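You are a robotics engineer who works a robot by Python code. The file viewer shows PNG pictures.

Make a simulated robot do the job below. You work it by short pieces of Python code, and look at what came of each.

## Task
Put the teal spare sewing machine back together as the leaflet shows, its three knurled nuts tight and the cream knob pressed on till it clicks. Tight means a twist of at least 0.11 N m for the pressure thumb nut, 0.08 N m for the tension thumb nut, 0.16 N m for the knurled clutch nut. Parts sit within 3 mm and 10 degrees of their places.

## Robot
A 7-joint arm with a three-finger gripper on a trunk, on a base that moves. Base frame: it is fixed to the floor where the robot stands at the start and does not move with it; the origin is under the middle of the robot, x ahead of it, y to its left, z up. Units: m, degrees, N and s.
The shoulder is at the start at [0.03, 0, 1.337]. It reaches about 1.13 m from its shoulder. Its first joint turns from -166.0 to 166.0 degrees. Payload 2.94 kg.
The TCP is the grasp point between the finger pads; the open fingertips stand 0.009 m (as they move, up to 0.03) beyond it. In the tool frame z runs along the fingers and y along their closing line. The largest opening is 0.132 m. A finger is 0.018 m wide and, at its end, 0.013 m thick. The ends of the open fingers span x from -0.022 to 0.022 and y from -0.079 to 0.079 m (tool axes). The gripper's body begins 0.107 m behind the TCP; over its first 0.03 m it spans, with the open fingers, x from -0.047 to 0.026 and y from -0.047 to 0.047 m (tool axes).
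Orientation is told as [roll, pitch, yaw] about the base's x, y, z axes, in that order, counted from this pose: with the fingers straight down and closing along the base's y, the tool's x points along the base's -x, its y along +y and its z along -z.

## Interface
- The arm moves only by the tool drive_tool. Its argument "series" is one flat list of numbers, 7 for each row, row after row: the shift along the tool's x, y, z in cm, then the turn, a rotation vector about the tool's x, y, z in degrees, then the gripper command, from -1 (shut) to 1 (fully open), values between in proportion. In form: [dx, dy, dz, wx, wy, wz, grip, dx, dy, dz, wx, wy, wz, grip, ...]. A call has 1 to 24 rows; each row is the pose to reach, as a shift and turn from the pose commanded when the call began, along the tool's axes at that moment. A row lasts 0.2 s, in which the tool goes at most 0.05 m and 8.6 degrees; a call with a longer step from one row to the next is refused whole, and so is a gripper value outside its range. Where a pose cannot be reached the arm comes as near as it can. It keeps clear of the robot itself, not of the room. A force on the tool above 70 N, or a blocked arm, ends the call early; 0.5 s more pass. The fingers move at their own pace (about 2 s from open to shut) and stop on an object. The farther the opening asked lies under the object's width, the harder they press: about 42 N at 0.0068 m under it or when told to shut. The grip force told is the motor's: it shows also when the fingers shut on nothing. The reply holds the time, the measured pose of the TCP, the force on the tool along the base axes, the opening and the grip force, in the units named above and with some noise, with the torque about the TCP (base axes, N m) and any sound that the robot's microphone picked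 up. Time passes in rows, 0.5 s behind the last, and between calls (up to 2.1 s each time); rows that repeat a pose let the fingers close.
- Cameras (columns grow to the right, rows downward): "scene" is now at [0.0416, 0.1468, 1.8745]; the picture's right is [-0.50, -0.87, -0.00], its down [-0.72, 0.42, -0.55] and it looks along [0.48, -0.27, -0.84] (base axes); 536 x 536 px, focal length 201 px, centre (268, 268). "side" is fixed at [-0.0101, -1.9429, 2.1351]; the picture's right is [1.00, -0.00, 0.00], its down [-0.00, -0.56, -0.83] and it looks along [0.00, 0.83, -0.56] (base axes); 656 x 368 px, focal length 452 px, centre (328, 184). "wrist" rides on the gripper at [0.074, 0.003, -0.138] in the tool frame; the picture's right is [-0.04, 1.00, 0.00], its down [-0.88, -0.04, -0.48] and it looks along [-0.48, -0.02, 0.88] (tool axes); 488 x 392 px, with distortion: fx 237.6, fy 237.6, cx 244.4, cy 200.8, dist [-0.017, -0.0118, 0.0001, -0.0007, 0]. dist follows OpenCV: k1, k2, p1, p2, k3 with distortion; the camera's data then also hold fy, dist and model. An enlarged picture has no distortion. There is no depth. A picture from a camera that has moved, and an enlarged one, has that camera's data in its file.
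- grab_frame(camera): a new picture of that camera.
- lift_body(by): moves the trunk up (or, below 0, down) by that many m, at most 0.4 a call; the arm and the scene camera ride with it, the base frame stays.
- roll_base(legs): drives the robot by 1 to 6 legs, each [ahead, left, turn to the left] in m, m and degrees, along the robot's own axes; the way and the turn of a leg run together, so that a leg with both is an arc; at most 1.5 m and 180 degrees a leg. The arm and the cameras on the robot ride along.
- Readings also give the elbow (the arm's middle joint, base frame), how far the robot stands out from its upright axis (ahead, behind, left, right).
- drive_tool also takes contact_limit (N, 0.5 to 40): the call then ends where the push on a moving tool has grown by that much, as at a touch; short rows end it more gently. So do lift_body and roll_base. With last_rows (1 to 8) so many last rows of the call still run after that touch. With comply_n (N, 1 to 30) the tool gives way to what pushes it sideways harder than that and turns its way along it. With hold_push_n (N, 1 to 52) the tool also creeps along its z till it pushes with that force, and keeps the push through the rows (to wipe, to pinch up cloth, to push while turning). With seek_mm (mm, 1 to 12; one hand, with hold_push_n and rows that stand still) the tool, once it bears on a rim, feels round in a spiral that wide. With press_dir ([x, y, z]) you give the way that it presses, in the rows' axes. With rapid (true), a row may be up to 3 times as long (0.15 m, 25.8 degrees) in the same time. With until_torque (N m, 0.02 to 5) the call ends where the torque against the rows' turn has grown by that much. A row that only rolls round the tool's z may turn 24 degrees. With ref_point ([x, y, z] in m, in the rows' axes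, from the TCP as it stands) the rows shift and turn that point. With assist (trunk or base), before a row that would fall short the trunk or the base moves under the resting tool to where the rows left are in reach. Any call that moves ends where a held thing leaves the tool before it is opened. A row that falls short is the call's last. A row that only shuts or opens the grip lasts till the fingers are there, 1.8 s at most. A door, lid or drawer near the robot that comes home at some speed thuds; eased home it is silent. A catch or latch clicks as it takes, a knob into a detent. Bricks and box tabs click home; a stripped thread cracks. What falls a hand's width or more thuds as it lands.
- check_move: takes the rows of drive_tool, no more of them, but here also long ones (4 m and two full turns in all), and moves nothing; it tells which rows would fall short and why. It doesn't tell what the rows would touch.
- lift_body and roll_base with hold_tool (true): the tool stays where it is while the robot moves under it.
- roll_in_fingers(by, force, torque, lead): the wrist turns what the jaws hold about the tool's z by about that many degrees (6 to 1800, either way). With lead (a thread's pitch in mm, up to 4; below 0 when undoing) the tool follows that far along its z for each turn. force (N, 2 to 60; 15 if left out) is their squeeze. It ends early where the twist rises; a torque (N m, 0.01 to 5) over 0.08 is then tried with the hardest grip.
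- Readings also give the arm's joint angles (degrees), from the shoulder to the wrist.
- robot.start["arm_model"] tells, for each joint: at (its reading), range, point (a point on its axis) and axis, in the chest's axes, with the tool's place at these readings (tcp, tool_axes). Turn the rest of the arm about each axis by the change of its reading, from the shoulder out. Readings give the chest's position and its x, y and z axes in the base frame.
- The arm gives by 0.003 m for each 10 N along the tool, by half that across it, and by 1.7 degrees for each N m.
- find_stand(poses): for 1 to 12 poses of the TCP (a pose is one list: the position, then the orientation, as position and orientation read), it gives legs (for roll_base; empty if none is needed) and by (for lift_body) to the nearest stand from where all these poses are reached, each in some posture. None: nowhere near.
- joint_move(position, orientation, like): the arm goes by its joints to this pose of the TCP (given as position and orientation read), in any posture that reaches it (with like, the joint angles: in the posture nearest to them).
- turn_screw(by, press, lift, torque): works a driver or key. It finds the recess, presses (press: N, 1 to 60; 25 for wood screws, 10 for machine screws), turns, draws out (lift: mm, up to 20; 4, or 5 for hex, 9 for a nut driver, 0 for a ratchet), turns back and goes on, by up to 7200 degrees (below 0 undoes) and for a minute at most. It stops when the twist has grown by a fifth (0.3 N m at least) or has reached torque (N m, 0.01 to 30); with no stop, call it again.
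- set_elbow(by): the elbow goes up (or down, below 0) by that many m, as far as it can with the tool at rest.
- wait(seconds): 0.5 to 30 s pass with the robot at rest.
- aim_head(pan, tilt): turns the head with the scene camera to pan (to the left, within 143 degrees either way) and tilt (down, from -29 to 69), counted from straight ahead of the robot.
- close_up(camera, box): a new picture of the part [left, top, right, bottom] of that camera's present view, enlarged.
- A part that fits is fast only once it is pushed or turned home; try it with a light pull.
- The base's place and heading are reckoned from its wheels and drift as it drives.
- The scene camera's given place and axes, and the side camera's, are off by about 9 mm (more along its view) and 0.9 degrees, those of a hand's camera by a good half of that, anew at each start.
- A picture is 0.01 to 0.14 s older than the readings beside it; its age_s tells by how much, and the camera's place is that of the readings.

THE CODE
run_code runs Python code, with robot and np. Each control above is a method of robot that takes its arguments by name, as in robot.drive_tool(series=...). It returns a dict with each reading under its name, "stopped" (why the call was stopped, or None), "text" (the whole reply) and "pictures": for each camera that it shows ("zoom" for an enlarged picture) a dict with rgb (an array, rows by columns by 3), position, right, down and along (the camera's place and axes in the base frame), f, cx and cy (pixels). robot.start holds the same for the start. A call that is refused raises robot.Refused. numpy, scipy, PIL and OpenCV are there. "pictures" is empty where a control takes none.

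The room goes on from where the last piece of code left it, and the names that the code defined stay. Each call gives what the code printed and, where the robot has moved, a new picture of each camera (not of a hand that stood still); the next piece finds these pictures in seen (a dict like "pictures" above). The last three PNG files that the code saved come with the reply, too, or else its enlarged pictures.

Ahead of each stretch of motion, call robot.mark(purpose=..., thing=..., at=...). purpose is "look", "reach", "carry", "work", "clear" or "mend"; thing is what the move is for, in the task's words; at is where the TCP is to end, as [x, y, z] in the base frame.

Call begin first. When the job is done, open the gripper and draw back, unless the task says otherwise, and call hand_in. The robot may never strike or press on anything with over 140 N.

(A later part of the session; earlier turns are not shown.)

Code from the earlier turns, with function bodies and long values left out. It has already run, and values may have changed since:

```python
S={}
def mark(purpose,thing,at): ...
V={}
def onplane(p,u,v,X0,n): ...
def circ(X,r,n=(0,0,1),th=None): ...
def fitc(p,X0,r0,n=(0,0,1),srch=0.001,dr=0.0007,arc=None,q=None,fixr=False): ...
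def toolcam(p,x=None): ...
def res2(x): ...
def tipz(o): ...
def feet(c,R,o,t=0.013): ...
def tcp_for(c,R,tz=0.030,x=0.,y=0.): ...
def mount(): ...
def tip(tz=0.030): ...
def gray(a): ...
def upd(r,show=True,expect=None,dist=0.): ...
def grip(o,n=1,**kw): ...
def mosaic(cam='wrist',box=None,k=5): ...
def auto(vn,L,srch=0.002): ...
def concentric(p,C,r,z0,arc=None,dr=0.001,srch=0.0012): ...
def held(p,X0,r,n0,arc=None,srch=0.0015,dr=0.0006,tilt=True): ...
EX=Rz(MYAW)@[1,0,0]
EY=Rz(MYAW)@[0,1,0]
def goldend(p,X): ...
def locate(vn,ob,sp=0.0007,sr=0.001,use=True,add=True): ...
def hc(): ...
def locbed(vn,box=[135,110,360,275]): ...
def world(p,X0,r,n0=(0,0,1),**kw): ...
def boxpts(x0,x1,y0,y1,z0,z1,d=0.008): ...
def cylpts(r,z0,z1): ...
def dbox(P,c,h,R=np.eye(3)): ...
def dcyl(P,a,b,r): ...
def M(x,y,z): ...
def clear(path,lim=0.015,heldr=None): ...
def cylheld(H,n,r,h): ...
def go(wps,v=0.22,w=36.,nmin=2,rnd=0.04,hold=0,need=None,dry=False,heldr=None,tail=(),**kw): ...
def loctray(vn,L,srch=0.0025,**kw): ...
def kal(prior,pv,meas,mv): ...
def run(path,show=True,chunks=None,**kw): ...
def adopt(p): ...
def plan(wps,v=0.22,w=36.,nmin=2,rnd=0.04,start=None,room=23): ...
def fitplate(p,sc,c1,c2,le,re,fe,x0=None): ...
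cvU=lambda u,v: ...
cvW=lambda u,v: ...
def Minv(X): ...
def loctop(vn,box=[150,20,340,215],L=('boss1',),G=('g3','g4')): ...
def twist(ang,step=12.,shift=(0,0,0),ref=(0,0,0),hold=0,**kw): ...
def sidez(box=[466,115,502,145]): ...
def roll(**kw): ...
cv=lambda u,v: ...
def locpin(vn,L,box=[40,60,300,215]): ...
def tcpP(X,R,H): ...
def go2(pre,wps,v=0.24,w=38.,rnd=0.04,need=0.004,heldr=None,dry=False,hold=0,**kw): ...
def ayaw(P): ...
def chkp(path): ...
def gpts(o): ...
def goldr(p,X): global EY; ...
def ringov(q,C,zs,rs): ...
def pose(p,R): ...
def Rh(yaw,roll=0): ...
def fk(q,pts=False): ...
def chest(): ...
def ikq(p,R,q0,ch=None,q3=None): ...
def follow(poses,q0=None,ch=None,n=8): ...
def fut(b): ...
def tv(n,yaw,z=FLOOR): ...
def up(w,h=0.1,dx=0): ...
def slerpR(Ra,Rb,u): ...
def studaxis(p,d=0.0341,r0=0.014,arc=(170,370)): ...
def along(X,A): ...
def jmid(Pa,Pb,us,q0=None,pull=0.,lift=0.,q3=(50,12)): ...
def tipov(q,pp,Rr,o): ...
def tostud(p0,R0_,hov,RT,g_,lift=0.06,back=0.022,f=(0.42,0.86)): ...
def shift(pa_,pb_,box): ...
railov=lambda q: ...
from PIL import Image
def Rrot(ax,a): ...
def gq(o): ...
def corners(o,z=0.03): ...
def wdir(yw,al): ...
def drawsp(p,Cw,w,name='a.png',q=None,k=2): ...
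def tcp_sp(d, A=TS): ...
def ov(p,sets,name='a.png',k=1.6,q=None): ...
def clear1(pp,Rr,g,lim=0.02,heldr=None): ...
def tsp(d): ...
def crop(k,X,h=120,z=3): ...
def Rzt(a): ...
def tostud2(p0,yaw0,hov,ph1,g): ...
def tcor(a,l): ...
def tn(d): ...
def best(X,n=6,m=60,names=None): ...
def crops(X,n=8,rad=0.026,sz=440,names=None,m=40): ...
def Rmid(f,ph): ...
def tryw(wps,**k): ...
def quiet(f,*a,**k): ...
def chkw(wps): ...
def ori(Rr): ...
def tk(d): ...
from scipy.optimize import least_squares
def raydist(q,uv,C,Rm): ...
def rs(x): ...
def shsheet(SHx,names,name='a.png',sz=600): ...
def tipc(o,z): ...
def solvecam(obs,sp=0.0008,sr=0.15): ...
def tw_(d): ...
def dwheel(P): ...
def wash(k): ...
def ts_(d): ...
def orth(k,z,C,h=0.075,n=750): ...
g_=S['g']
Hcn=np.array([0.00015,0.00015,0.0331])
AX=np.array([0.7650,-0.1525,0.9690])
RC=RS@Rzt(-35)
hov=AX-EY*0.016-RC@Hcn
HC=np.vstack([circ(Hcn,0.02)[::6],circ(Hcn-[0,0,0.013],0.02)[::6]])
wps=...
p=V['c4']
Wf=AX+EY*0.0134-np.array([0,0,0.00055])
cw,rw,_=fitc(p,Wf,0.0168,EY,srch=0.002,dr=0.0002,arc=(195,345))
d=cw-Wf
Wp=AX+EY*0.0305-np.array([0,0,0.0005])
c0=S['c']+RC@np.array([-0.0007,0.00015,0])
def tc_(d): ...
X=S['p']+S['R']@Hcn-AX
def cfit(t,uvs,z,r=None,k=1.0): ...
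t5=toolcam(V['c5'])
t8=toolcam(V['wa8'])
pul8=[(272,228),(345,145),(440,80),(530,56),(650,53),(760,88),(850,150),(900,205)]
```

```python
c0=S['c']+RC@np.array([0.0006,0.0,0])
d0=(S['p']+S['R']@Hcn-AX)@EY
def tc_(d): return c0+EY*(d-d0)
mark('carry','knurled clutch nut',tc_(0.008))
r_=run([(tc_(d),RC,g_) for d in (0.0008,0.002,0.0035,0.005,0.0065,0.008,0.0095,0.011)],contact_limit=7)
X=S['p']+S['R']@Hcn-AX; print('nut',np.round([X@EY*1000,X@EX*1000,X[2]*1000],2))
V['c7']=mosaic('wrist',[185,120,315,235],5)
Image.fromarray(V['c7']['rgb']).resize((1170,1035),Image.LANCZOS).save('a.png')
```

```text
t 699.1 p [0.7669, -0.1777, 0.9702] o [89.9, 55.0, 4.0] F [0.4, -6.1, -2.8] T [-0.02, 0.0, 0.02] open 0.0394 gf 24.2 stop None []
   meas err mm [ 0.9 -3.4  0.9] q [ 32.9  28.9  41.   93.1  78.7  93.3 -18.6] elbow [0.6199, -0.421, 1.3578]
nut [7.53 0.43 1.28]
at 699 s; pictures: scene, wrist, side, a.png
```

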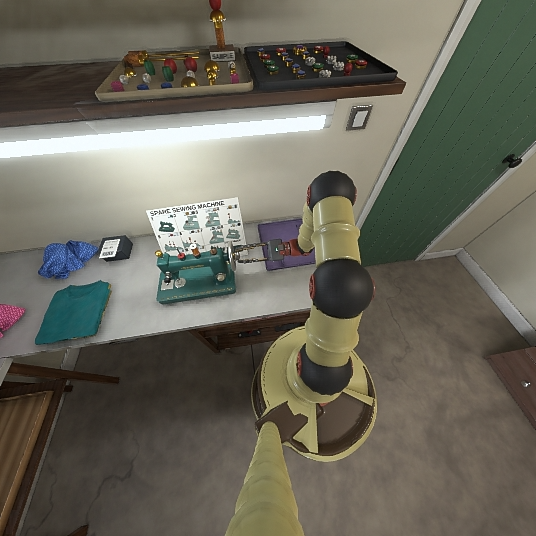

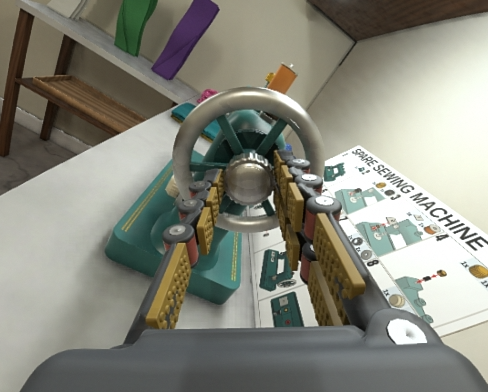

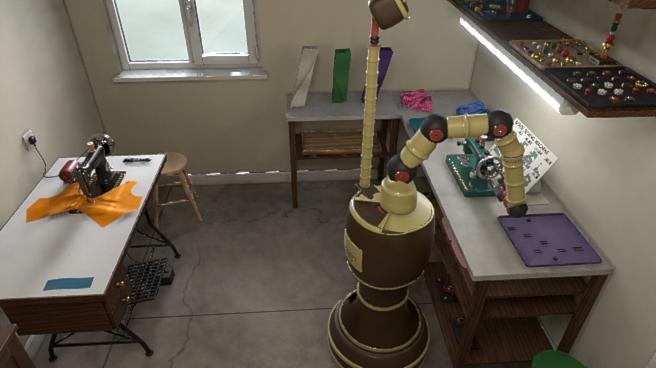

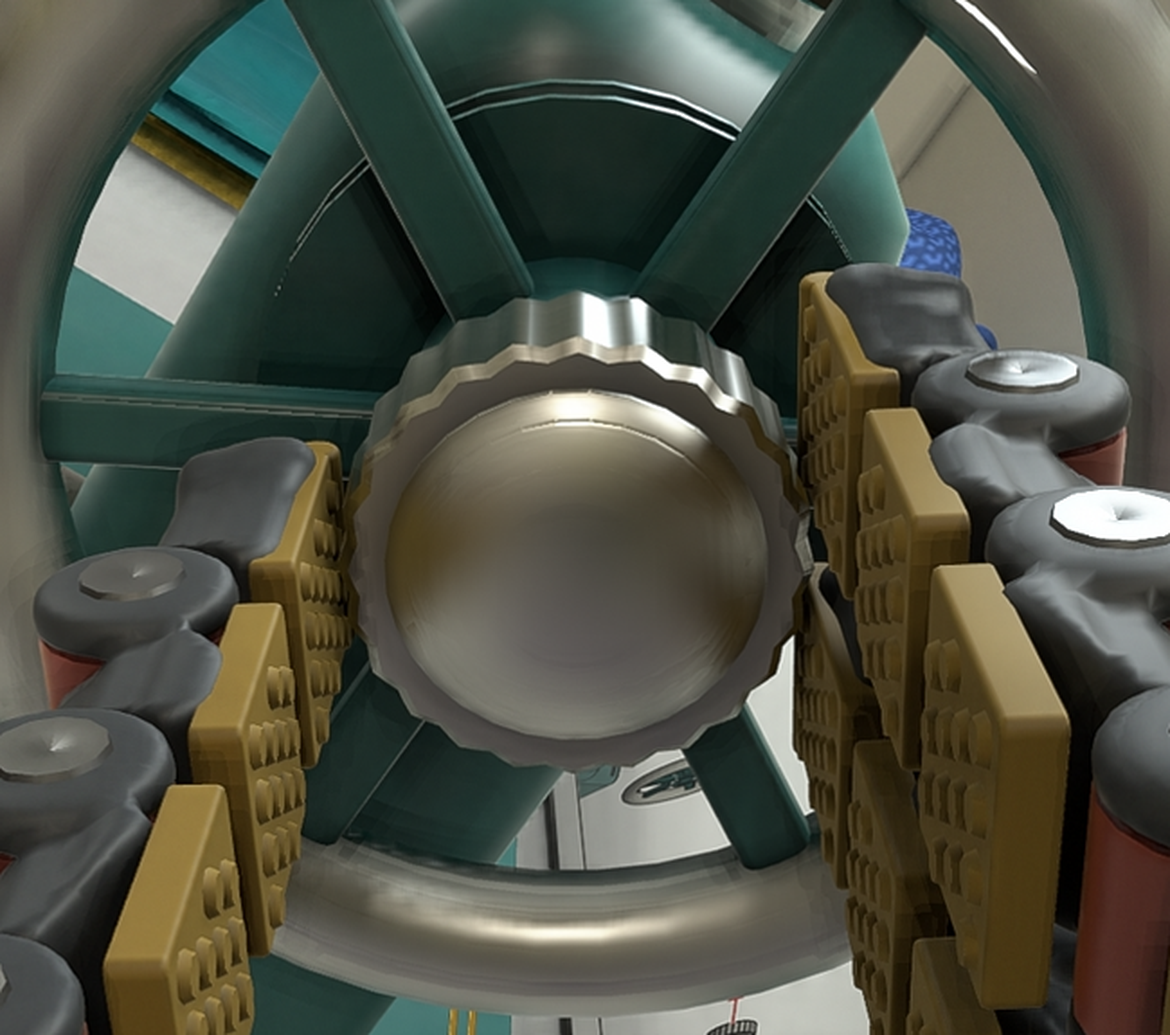

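```python
mark('work','knurled clutch nut',S['p']+EY*0.0006)
sh=S['R'].T@np.array([0,0,-0.0004])
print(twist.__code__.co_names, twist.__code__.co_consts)
r_=twist(180,step=18,shift=tuple(sh),ref=(0.00015,0.00015,0),hold_push_n=4,until_torque=0.14)
print(r_['text'])
X=S['p']+S['R']@Hcn-AX; print('nut',np.round([X@EY*1000,X@EX*1000,X[2]*1000],2))
V['c8']=mosaic('wrist',[185,120,315,235],5)
Image.fromarray(V['c8']['rgb']).resize((1170,1035),Image.LANCZOS).save('a.png')
```

```text
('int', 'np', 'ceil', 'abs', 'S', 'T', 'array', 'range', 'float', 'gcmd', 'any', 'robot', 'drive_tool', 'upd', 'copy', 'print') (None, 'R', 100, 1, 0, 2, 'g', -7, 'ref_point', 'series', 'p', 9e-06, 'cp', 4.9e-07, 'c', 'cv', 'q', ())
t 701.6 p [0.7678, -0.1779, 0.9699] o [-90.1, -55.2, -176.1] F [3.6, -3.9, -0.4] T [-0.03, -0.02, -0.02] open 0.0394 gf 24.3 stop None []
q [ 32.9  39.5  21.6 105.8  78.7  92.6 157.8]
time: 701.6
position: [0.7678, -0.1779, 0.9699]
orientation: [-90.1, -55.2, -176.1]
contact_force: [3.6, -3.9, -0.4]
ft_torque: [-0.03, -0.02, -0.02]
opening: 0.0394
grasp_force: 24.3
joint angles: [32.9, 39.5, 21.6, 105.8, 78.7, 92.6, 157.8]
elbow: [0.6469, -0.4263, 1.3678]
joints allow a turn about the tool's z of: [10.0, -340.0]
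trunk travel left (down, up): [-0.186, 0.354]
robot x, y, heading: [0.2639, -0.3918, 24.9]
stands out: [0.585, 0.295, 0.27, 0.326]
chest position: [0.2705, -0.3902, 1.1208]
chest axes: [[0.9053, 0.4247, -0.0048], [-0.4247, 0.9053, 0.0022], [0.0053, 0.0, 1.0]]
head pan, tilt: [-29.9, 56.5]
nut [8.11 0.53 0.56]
at 702 s; pictures: scene, wrist, side, a.png
```

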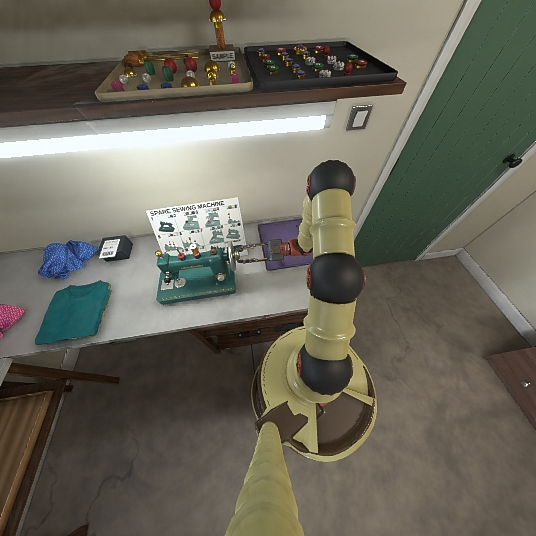

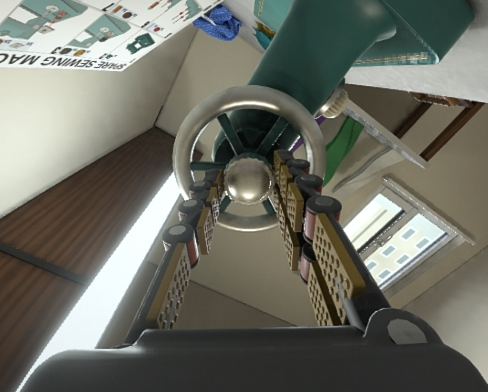

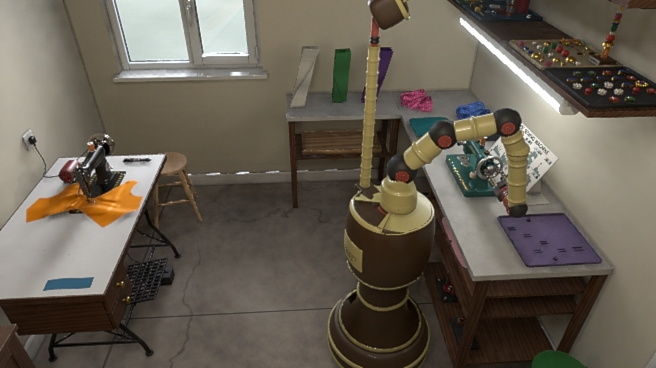

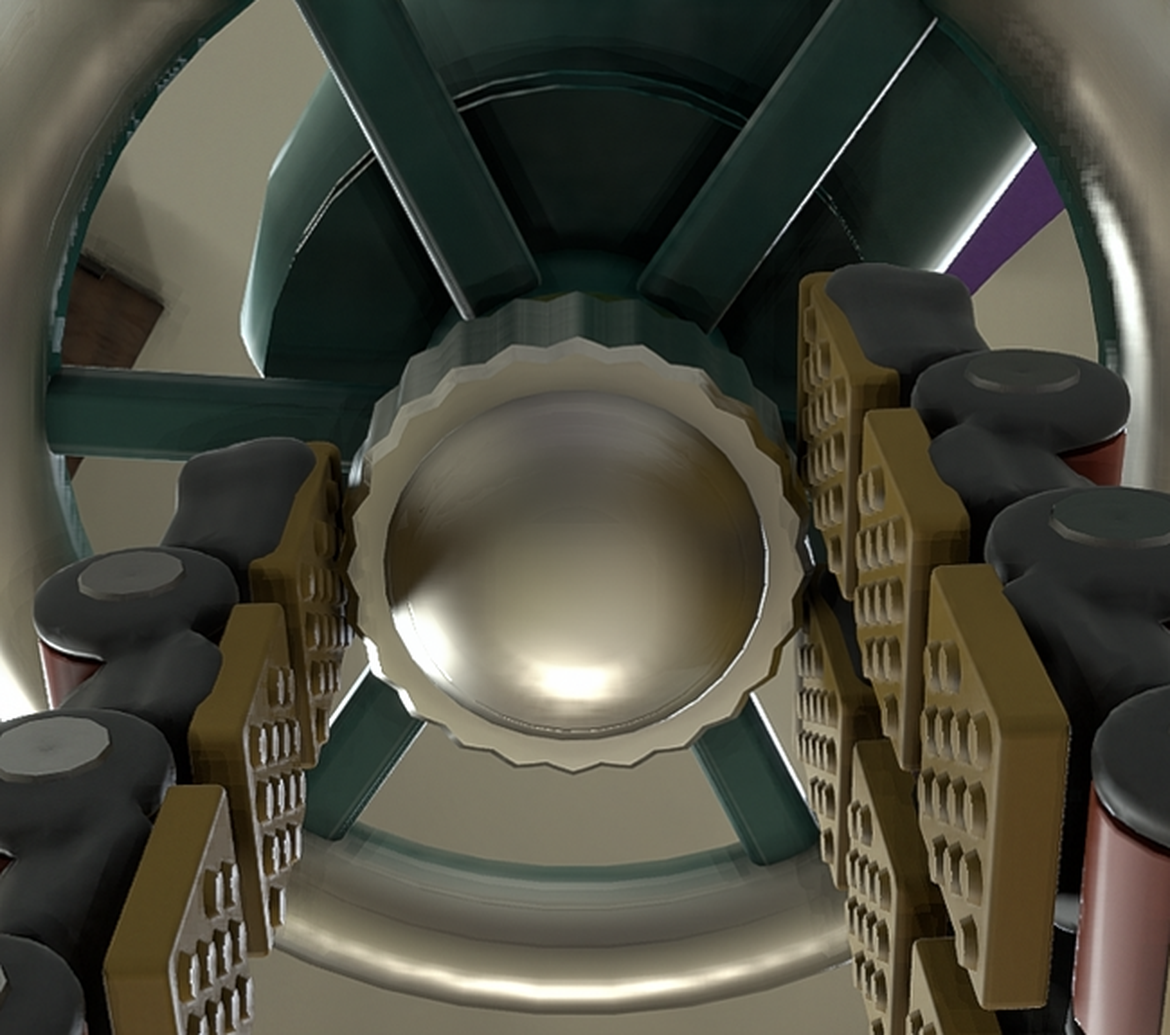

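```python
mark('work','knurled clutch nut',S['p']+EY*0.005)
r_=roll(by=1800,force=15,torque=0.22,lead=1.25)
print([l for l in r_['text'].split('\n') if any(w in l for w in('heard','rolled','strokes','stopped'))])
X=S['p']+S['R']@Hcn-AX; print('tool',np.round([X@EY*1000,X@EX*1000,X[2]*1000],2))
V['c9']=mosaic('wrist',[185,120,315,235],5)
Image.fromarray(V['c9']['rgb']).resize((1170,1035),Image.LANCZOS).save('a.png')
```

```text
t 761.2 p [0.767, -0.1751, 0.97] o [-89.2, -45.4, -176.0] F [-0.2, 0.2, 0.1] T [-0.02, -0.02, -0.02] open 0.0577 gf 0.1 stop None ['mean force: [0.63, 0.25, -0.76]', 'fingers rolled: 890.0', 'strokes: 6']
q [ 32.7  38.3  23.3 104.3  78.1  92.4 148.9] {'stopped': None, 'mean force': [0.63, 0.25, -0.76], 'fingers rolled': 890.0, 'strokes': 6}
['fingers rolled: 890.0', 'strokes: 6']
tool [10.74 -0.68  0.91]
at 761 s; pictures: scene, wrist, side, a.png
```

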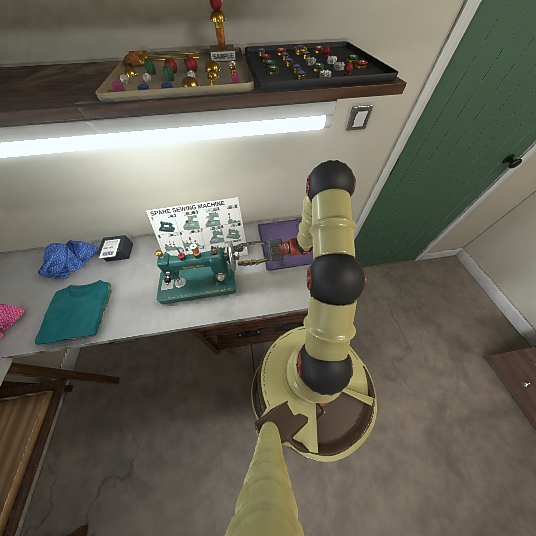

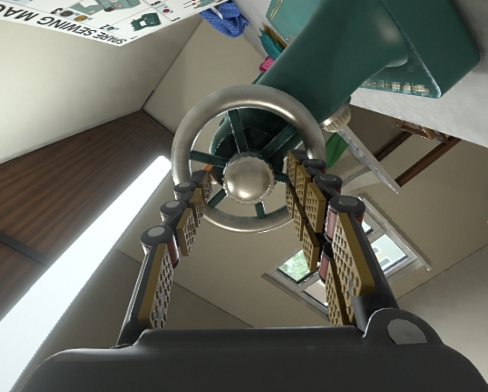

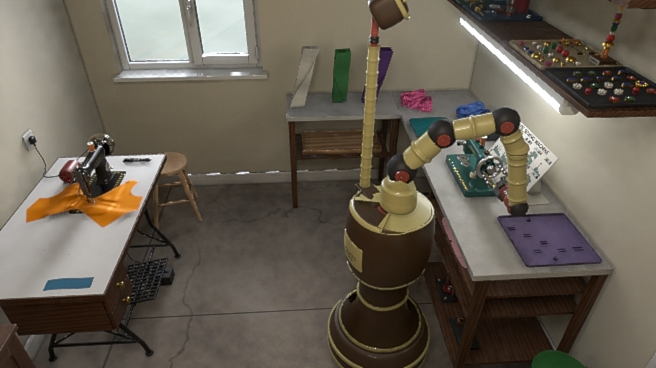

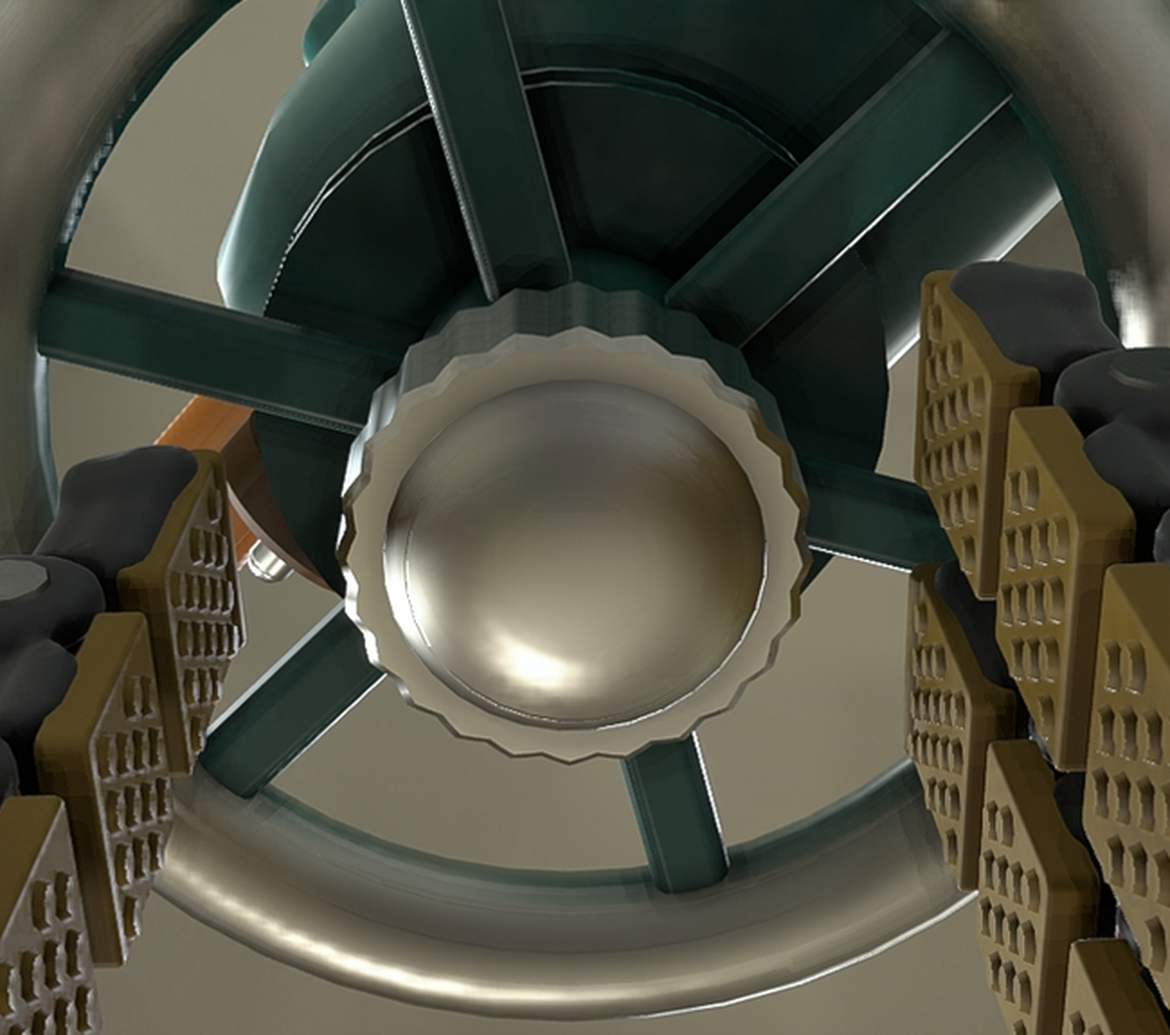

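```python
mark('work','knurled clutch nut',S['p']+EY*0.002)
r_=roll(by=1080,force=15,torque=0.22,lead=1.25)
print([l for l in r_['text'].split('\n') if any(w in l for w in('heard','rolled','strokes','stopped'))])
X=S['p']+S['R']@Hcn-AX; print('tool',np.round([X@EY*1000,X@EX*1000,X[2]*1000],2))
V['c10']=mosaic('wrist',[185,120,315,235],5)
Image.fromarray(V['c10']['rgb']).resize((1170,1035),Image.LANCZOS).save('a.png')
```

```text
t 796.5 p [0.7651, -0.1732, 0.9693] o [-90.1, 13.2, -175.5] F [-0.5, -0.7, 0.3] T [0.01, 0.0, 0.02] open 0.0577 gf 0.0 stop the twist at the wrist rose to the torque asked for ['mean force: [0.71, 0.11, -0.84]', 'fingers rolled: 310.0', 'strokes: 4', 'stopped: the twist at the wrist rose to the torque asked for']
q [ 32.5  35.2  29.7 100.4  78.7  93.1  90.9] {'stopped': 'the twist at the wrist rose to the torque asked for', 'mean force': [0.71, 0.11, -0.84], 'fingers rolled': 310.0, 'strokes': 4}
['fingers rolled: 310.0', 'strokes: 4', 'stopped: the twist at the wrist rose to the torque asked for']
tool [12.44 -1.38  0.26]
at 797 s; pictures: scene, wrist, side, a.png
```

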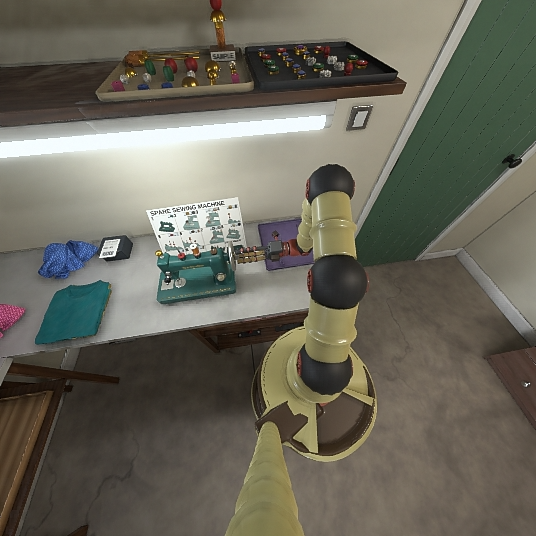

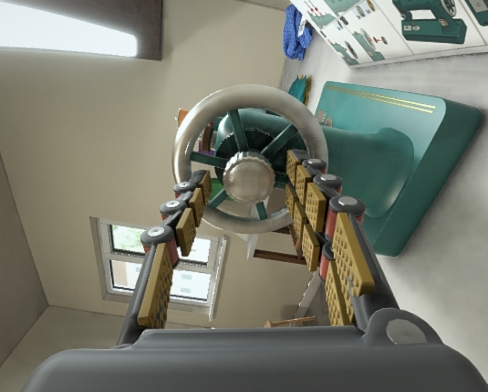

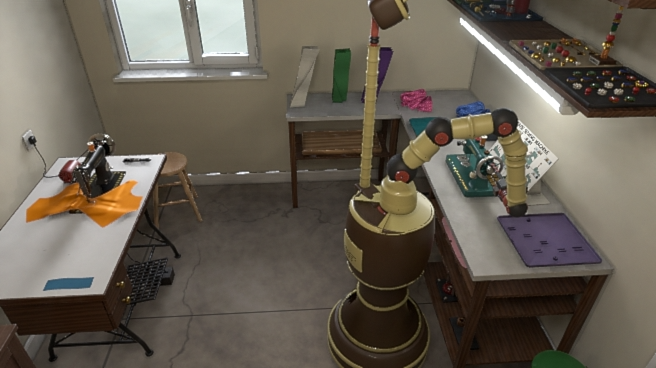

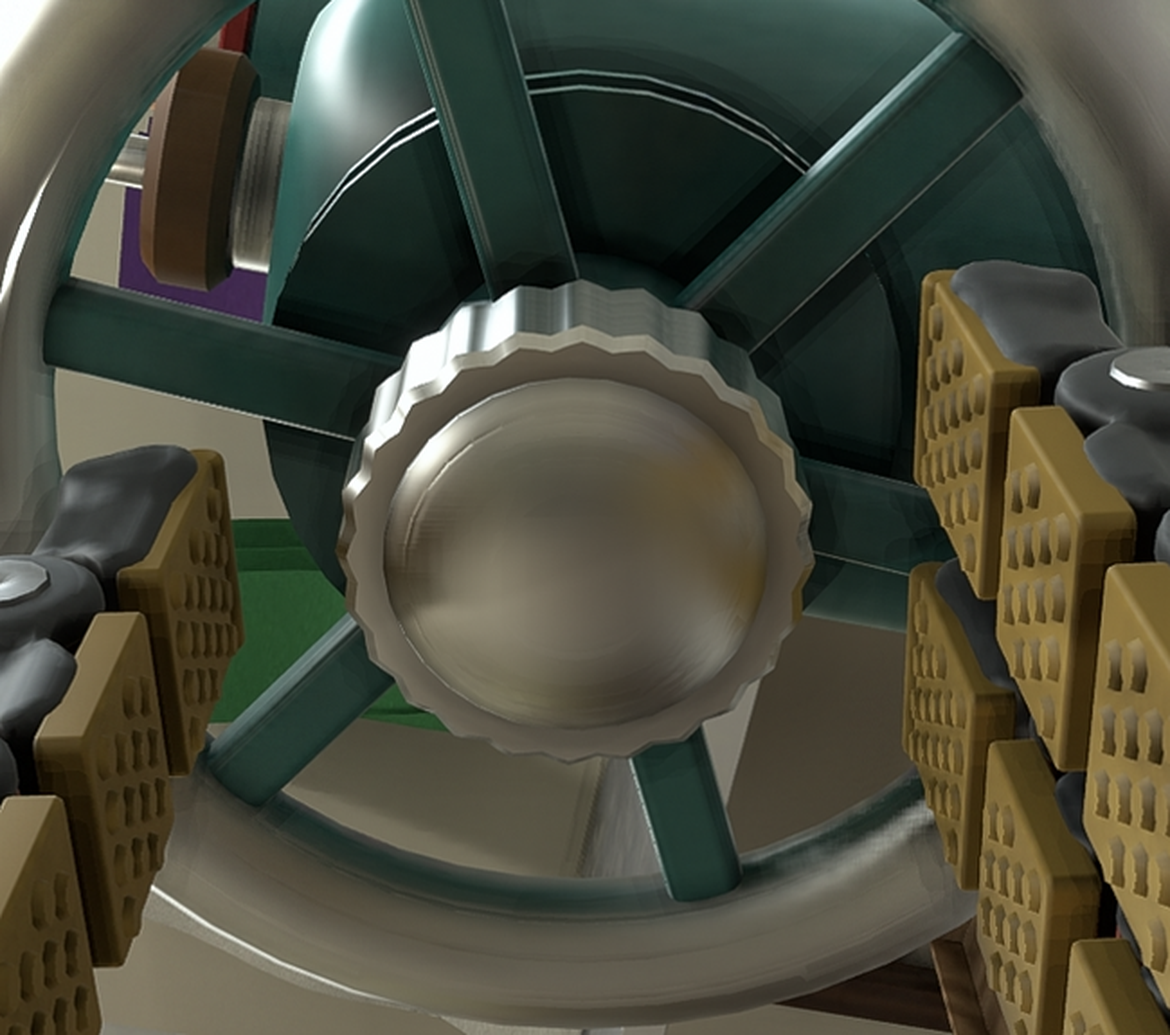

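```python
S['c']=S['p'].copy()
p1=S['c']-EY*0.08
p2=S['c']-EY*0.14+np.array([0,0,0.08])
path=go([(p1,S['R'],S['g']),(p2,S['R'],S['g'])],v=0.14,dry=True)
print(len(path)); chkp(path)
from PIL import Image
r=robot.grab_frame(camera='wrist');Image.fromarray(r['pictures']['wrist']['rgb']).save('w.png')
r=robot.grab_frame(camera='scene');Image.fromarray(r['pictures']['scene']['rgb']).save('s.png')
r=robot.grab_frame(camera='side');Image.fromarray(r['pictures']['side']['rgb']).save('d.png')
```

```text
clearance {'mwheel': (0.0125, 0), 'mwasher': (0.0147, 0)} rows 13
13
every row is in reach
at 797 s; pictures: scene, wrist, side, w.png, s.png, d.png
```

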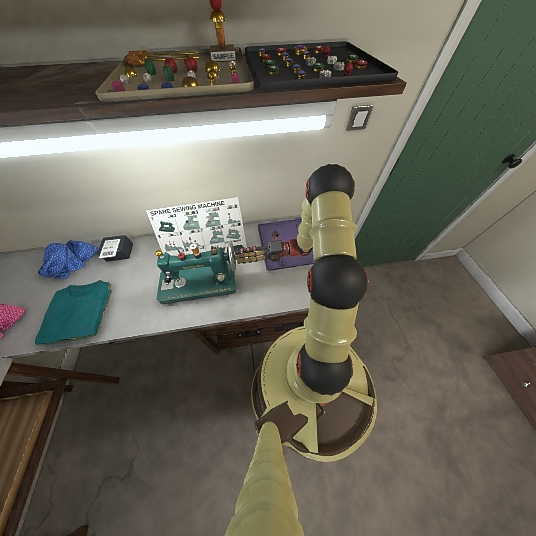

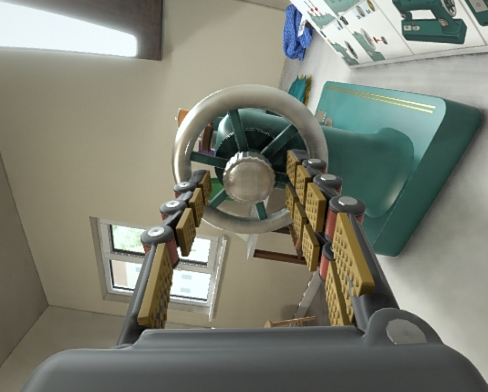

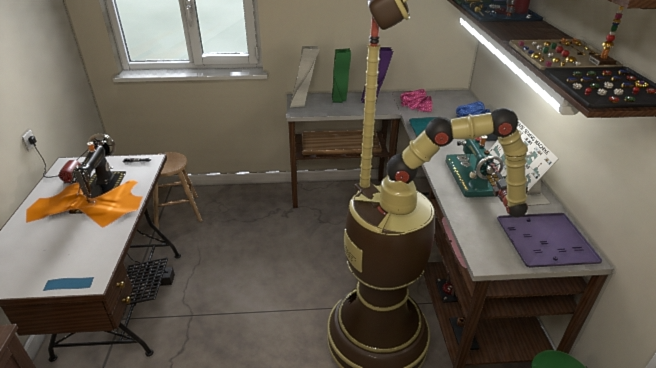

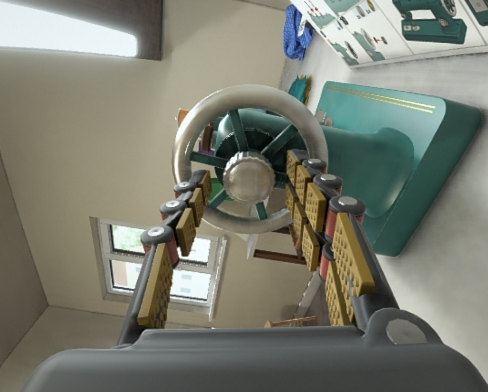

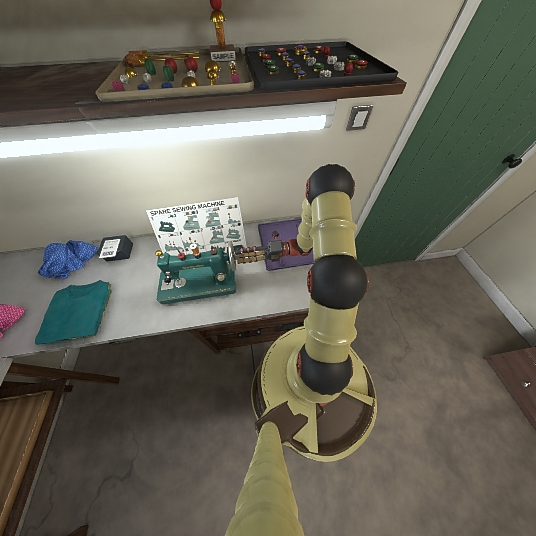

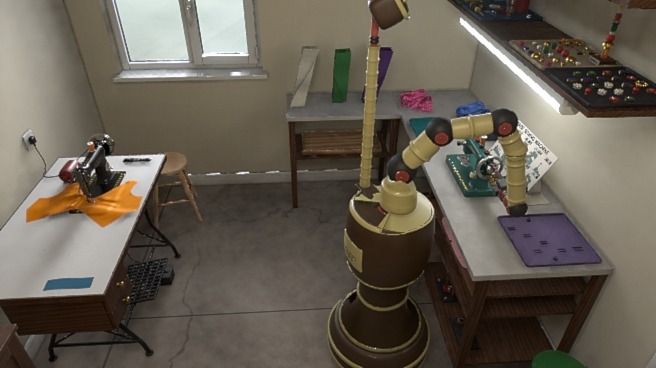

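```python
p1=S['c']-EY*0.13
mark('clear','knurled clutch nut',p1)
r=go([(p1,S['R'],S['g'])],v=0.14)
print(r['text'] if isinstance(r,dict) else r)
```

```text
t 799.5 p [0.7743, -0.3028, 0.9688] o [-90.1, 13.2, -175.5] F [-0.1, 0.8, 0.4] T [-0.02, -0.01, 0.0] open 0.0577 gf 0.1 stop None []
   meas err mm [-0.3  0.  -0.4] q [46.1 38.7 27.5 95.  65.8 98.  93.7] elbow [0.6288, -0.5078, 1.3476]
time: 799.5
position: [0.7743, -0.3028, 0.9688]
orientation: [-90.1, 13.2, -175.5]
contact_force: [-0.1, 0.8, 0.4]
ft_torque: [-0.02, -0.01, 0.0]
opening: 0.0577
grasp_force: 0.1
joint angles: [46.1, 38.7, 27.5, 95.0, 65.8, 98.0, 93.7]
elbow: [0.6288, -0.5078, 1.3476]
joints allow a turn about the tool's z of: [80.0, -280.0]
trunk travel left (down, up): [-0.186, 0.354]
robot x, y, heading: [0.2639, -0.3918, 24.9]
stands out: [0.538, 0.295, 0.27, 0.446]
chest position: [0.2699, -0.392, 1.1215]
chest axes: [[0.9053, 0.4248, -0.004], [-0.4248, 0.9053, 0.0022], [0.0046, -0.0003, 1.0]]
head pan, tilt: [-29.9, 56.5]
at 800 s; pictures: scene, wrist, side
```

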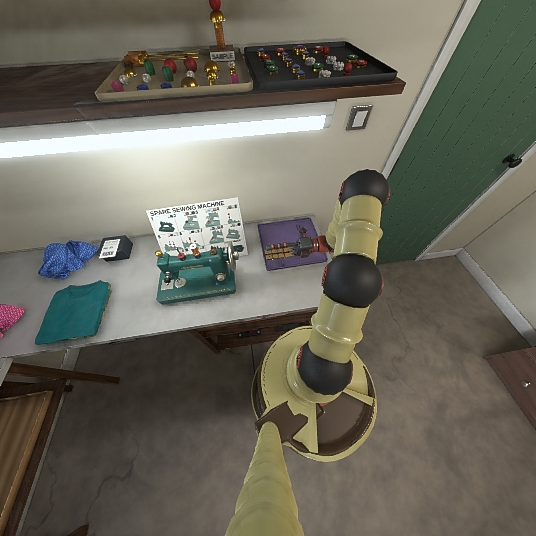

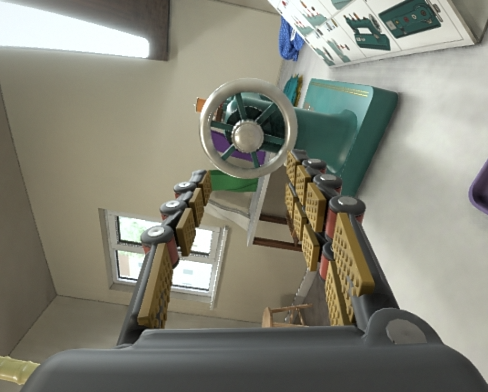

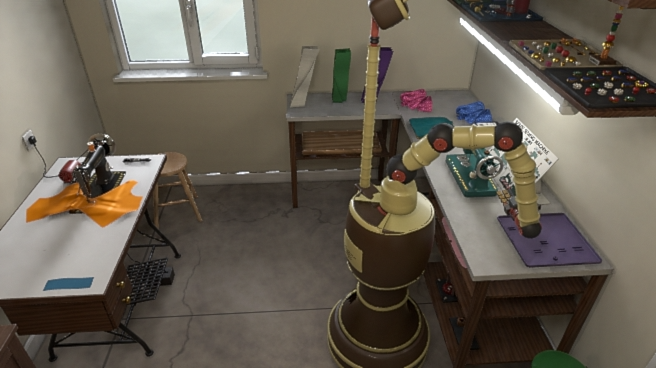

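```python
def cu(cam,box,name):
    r=robot.close_up(camera=cam,box=box);im=r['pictures']['zoom']['rgb'];Image.fromarray(im).resize((im.shape[1]*2,im.shape[0]*2),Image.LANCZOS).save(name)
cu('scene',[150,222,250,322],'a.png')
cu('scene',[143,180,248,270],'b.png')
cu('wrist',[180,60,400,220],'c.png')
```

```text
at 800 s; pictures: a.png, b.png, c.png
```

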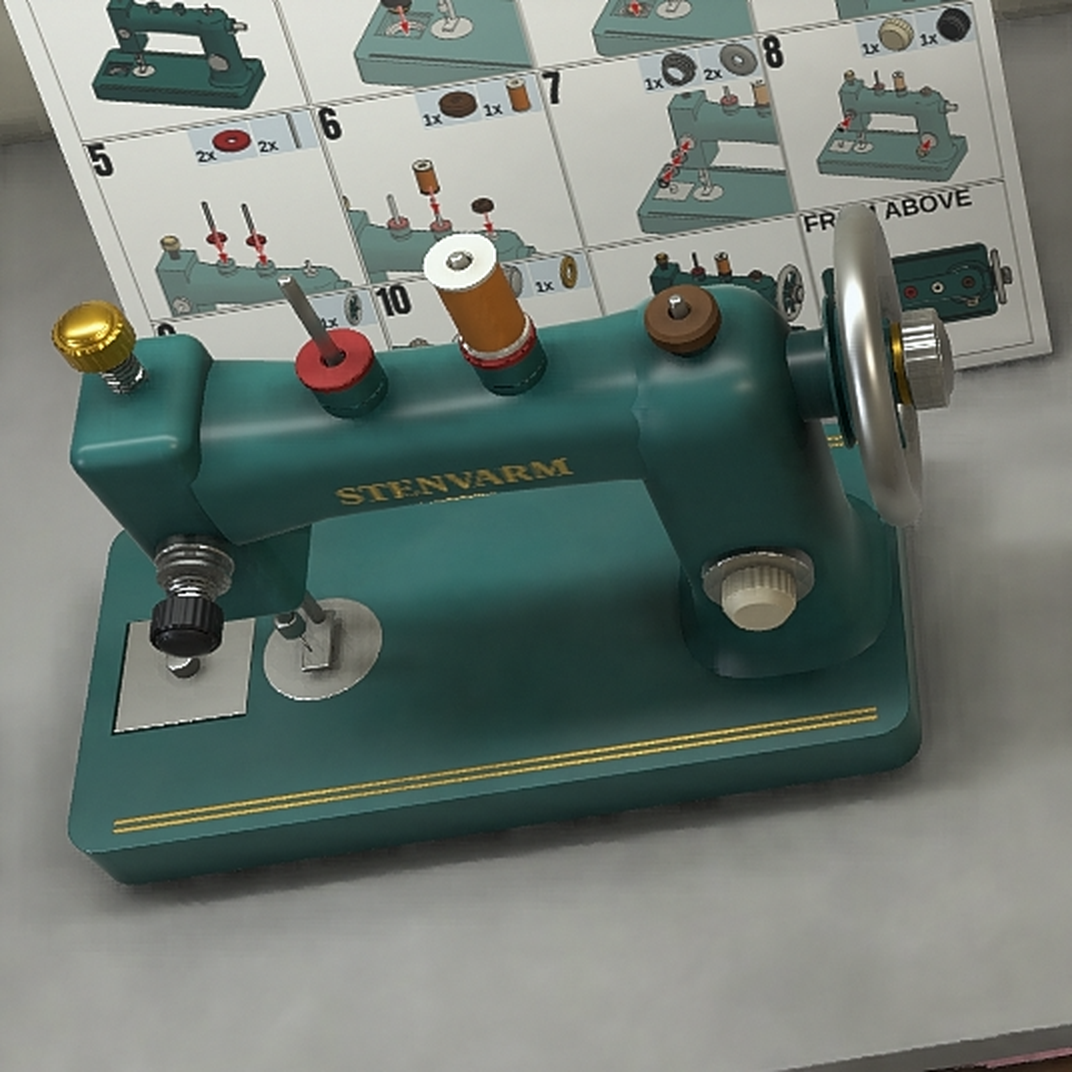

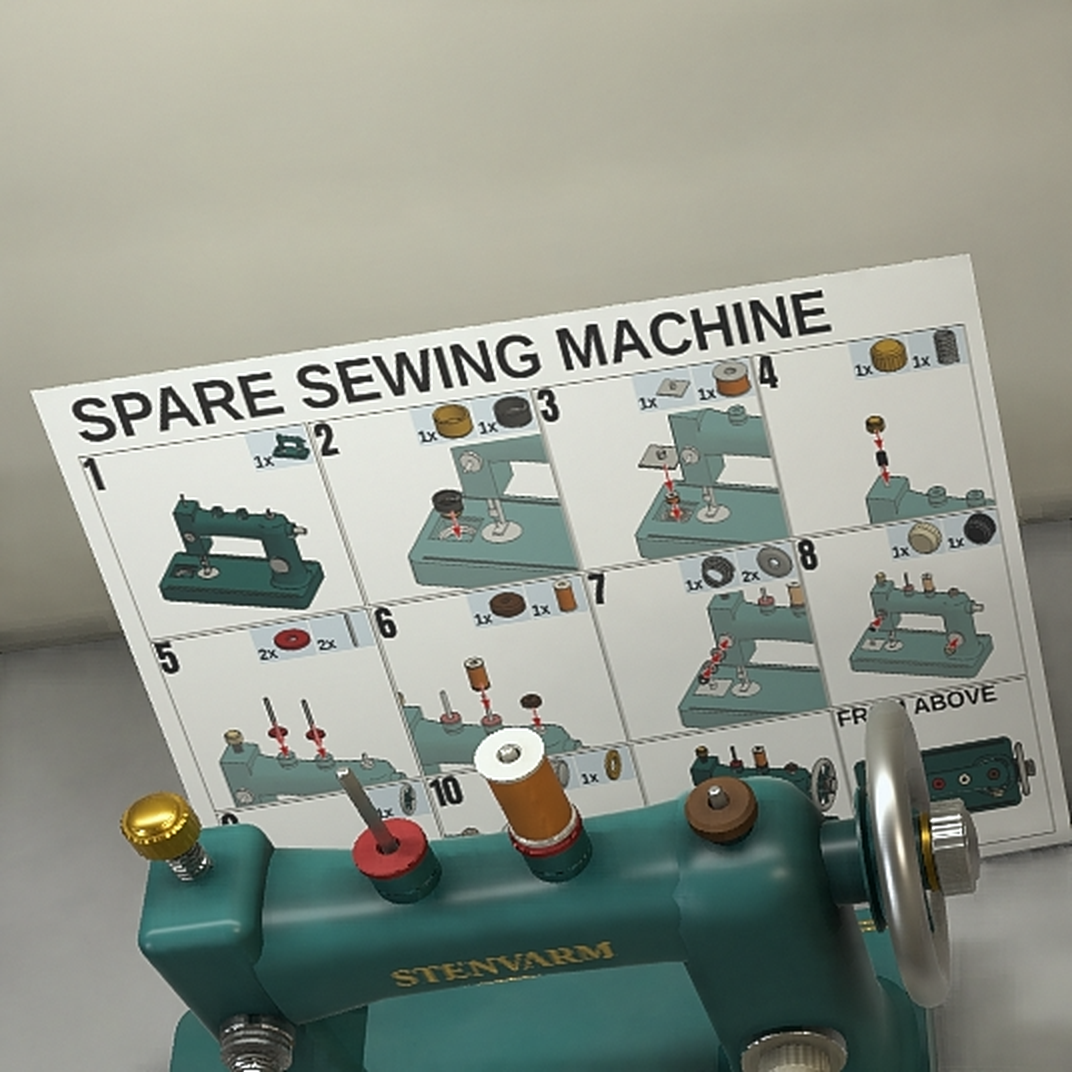

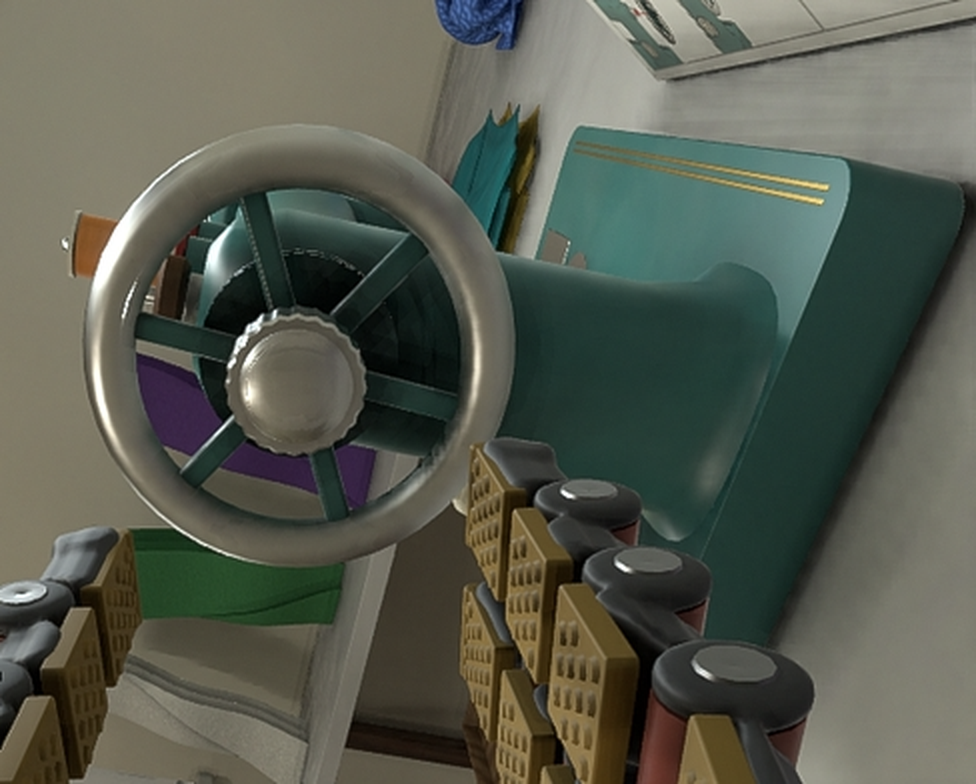

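```python
cu('side',[430,130,620,280],'a.png')
cu('scene',[215,232,255,272],'b.png')
cu('scene',[30,190,340,360],'c.png')
```

```text
at 800 s; pictures: a.png, b.png, c.png
```

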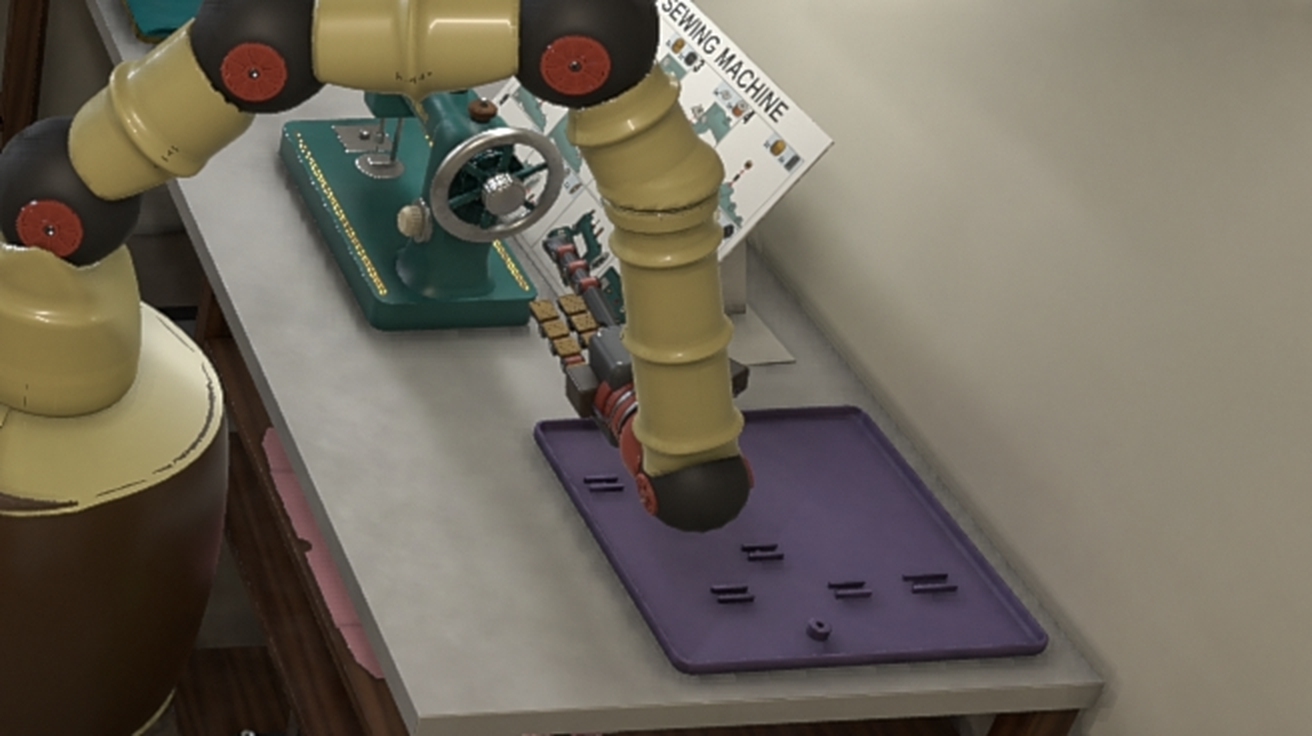

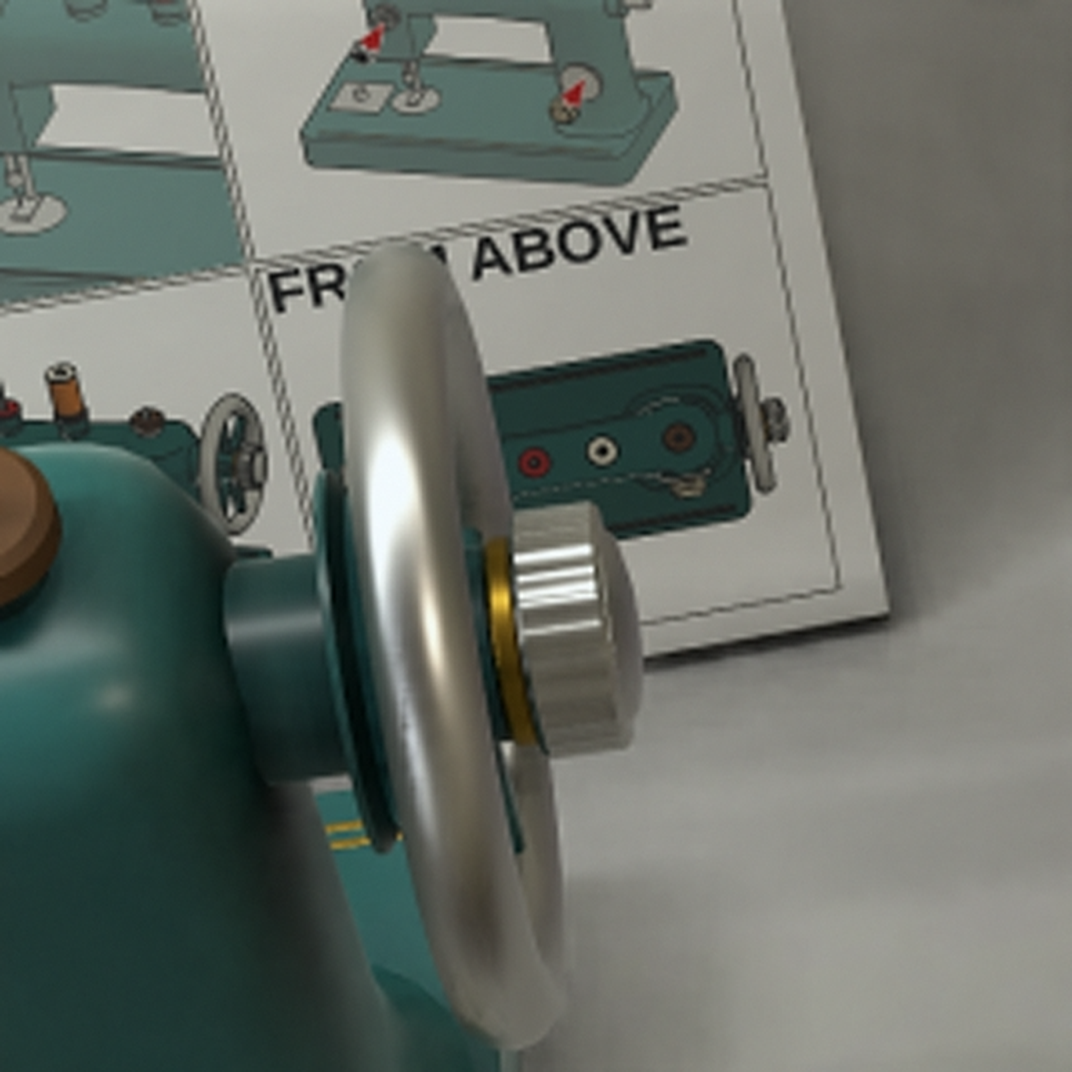

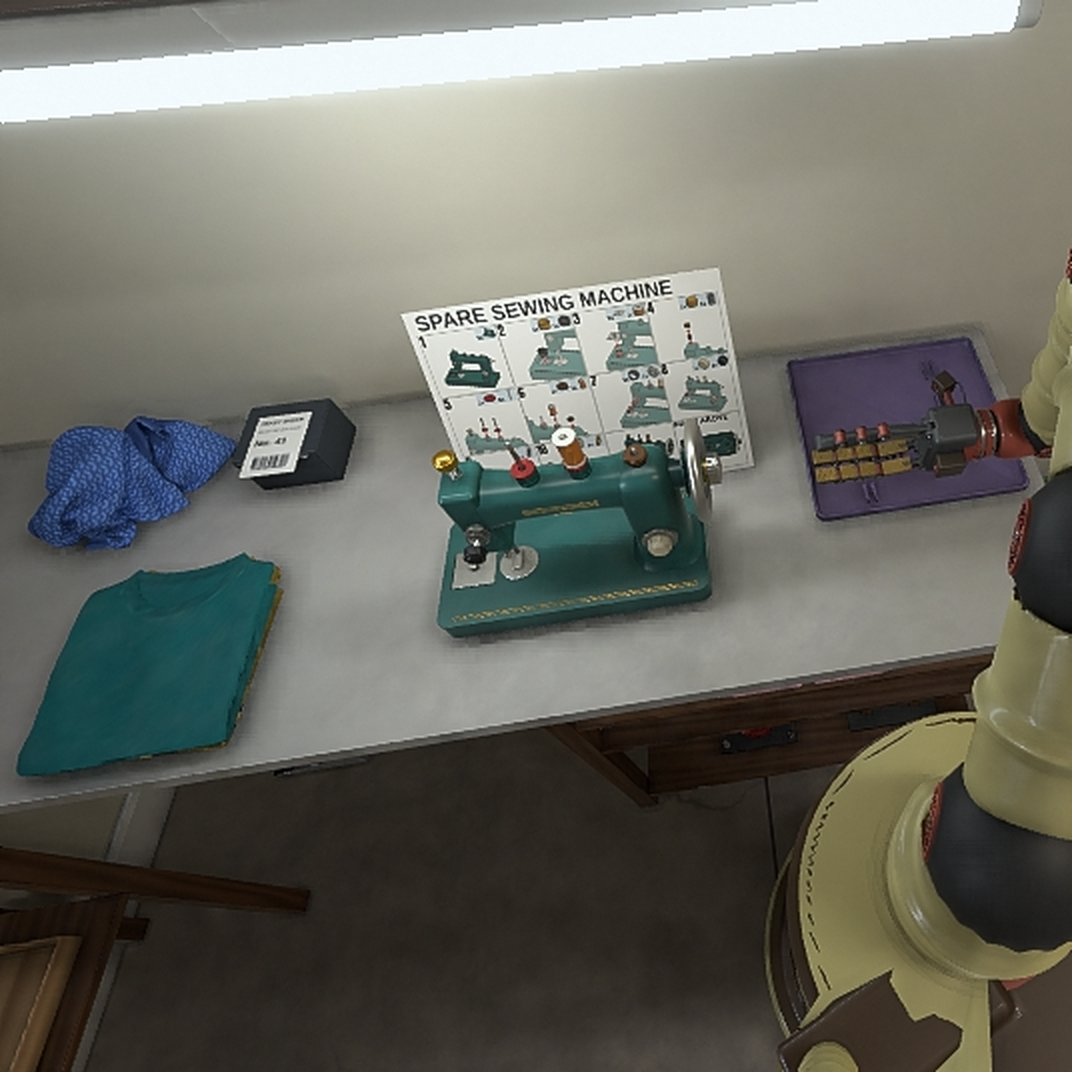

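Request:
hand_in()

```text
Handed in.
```

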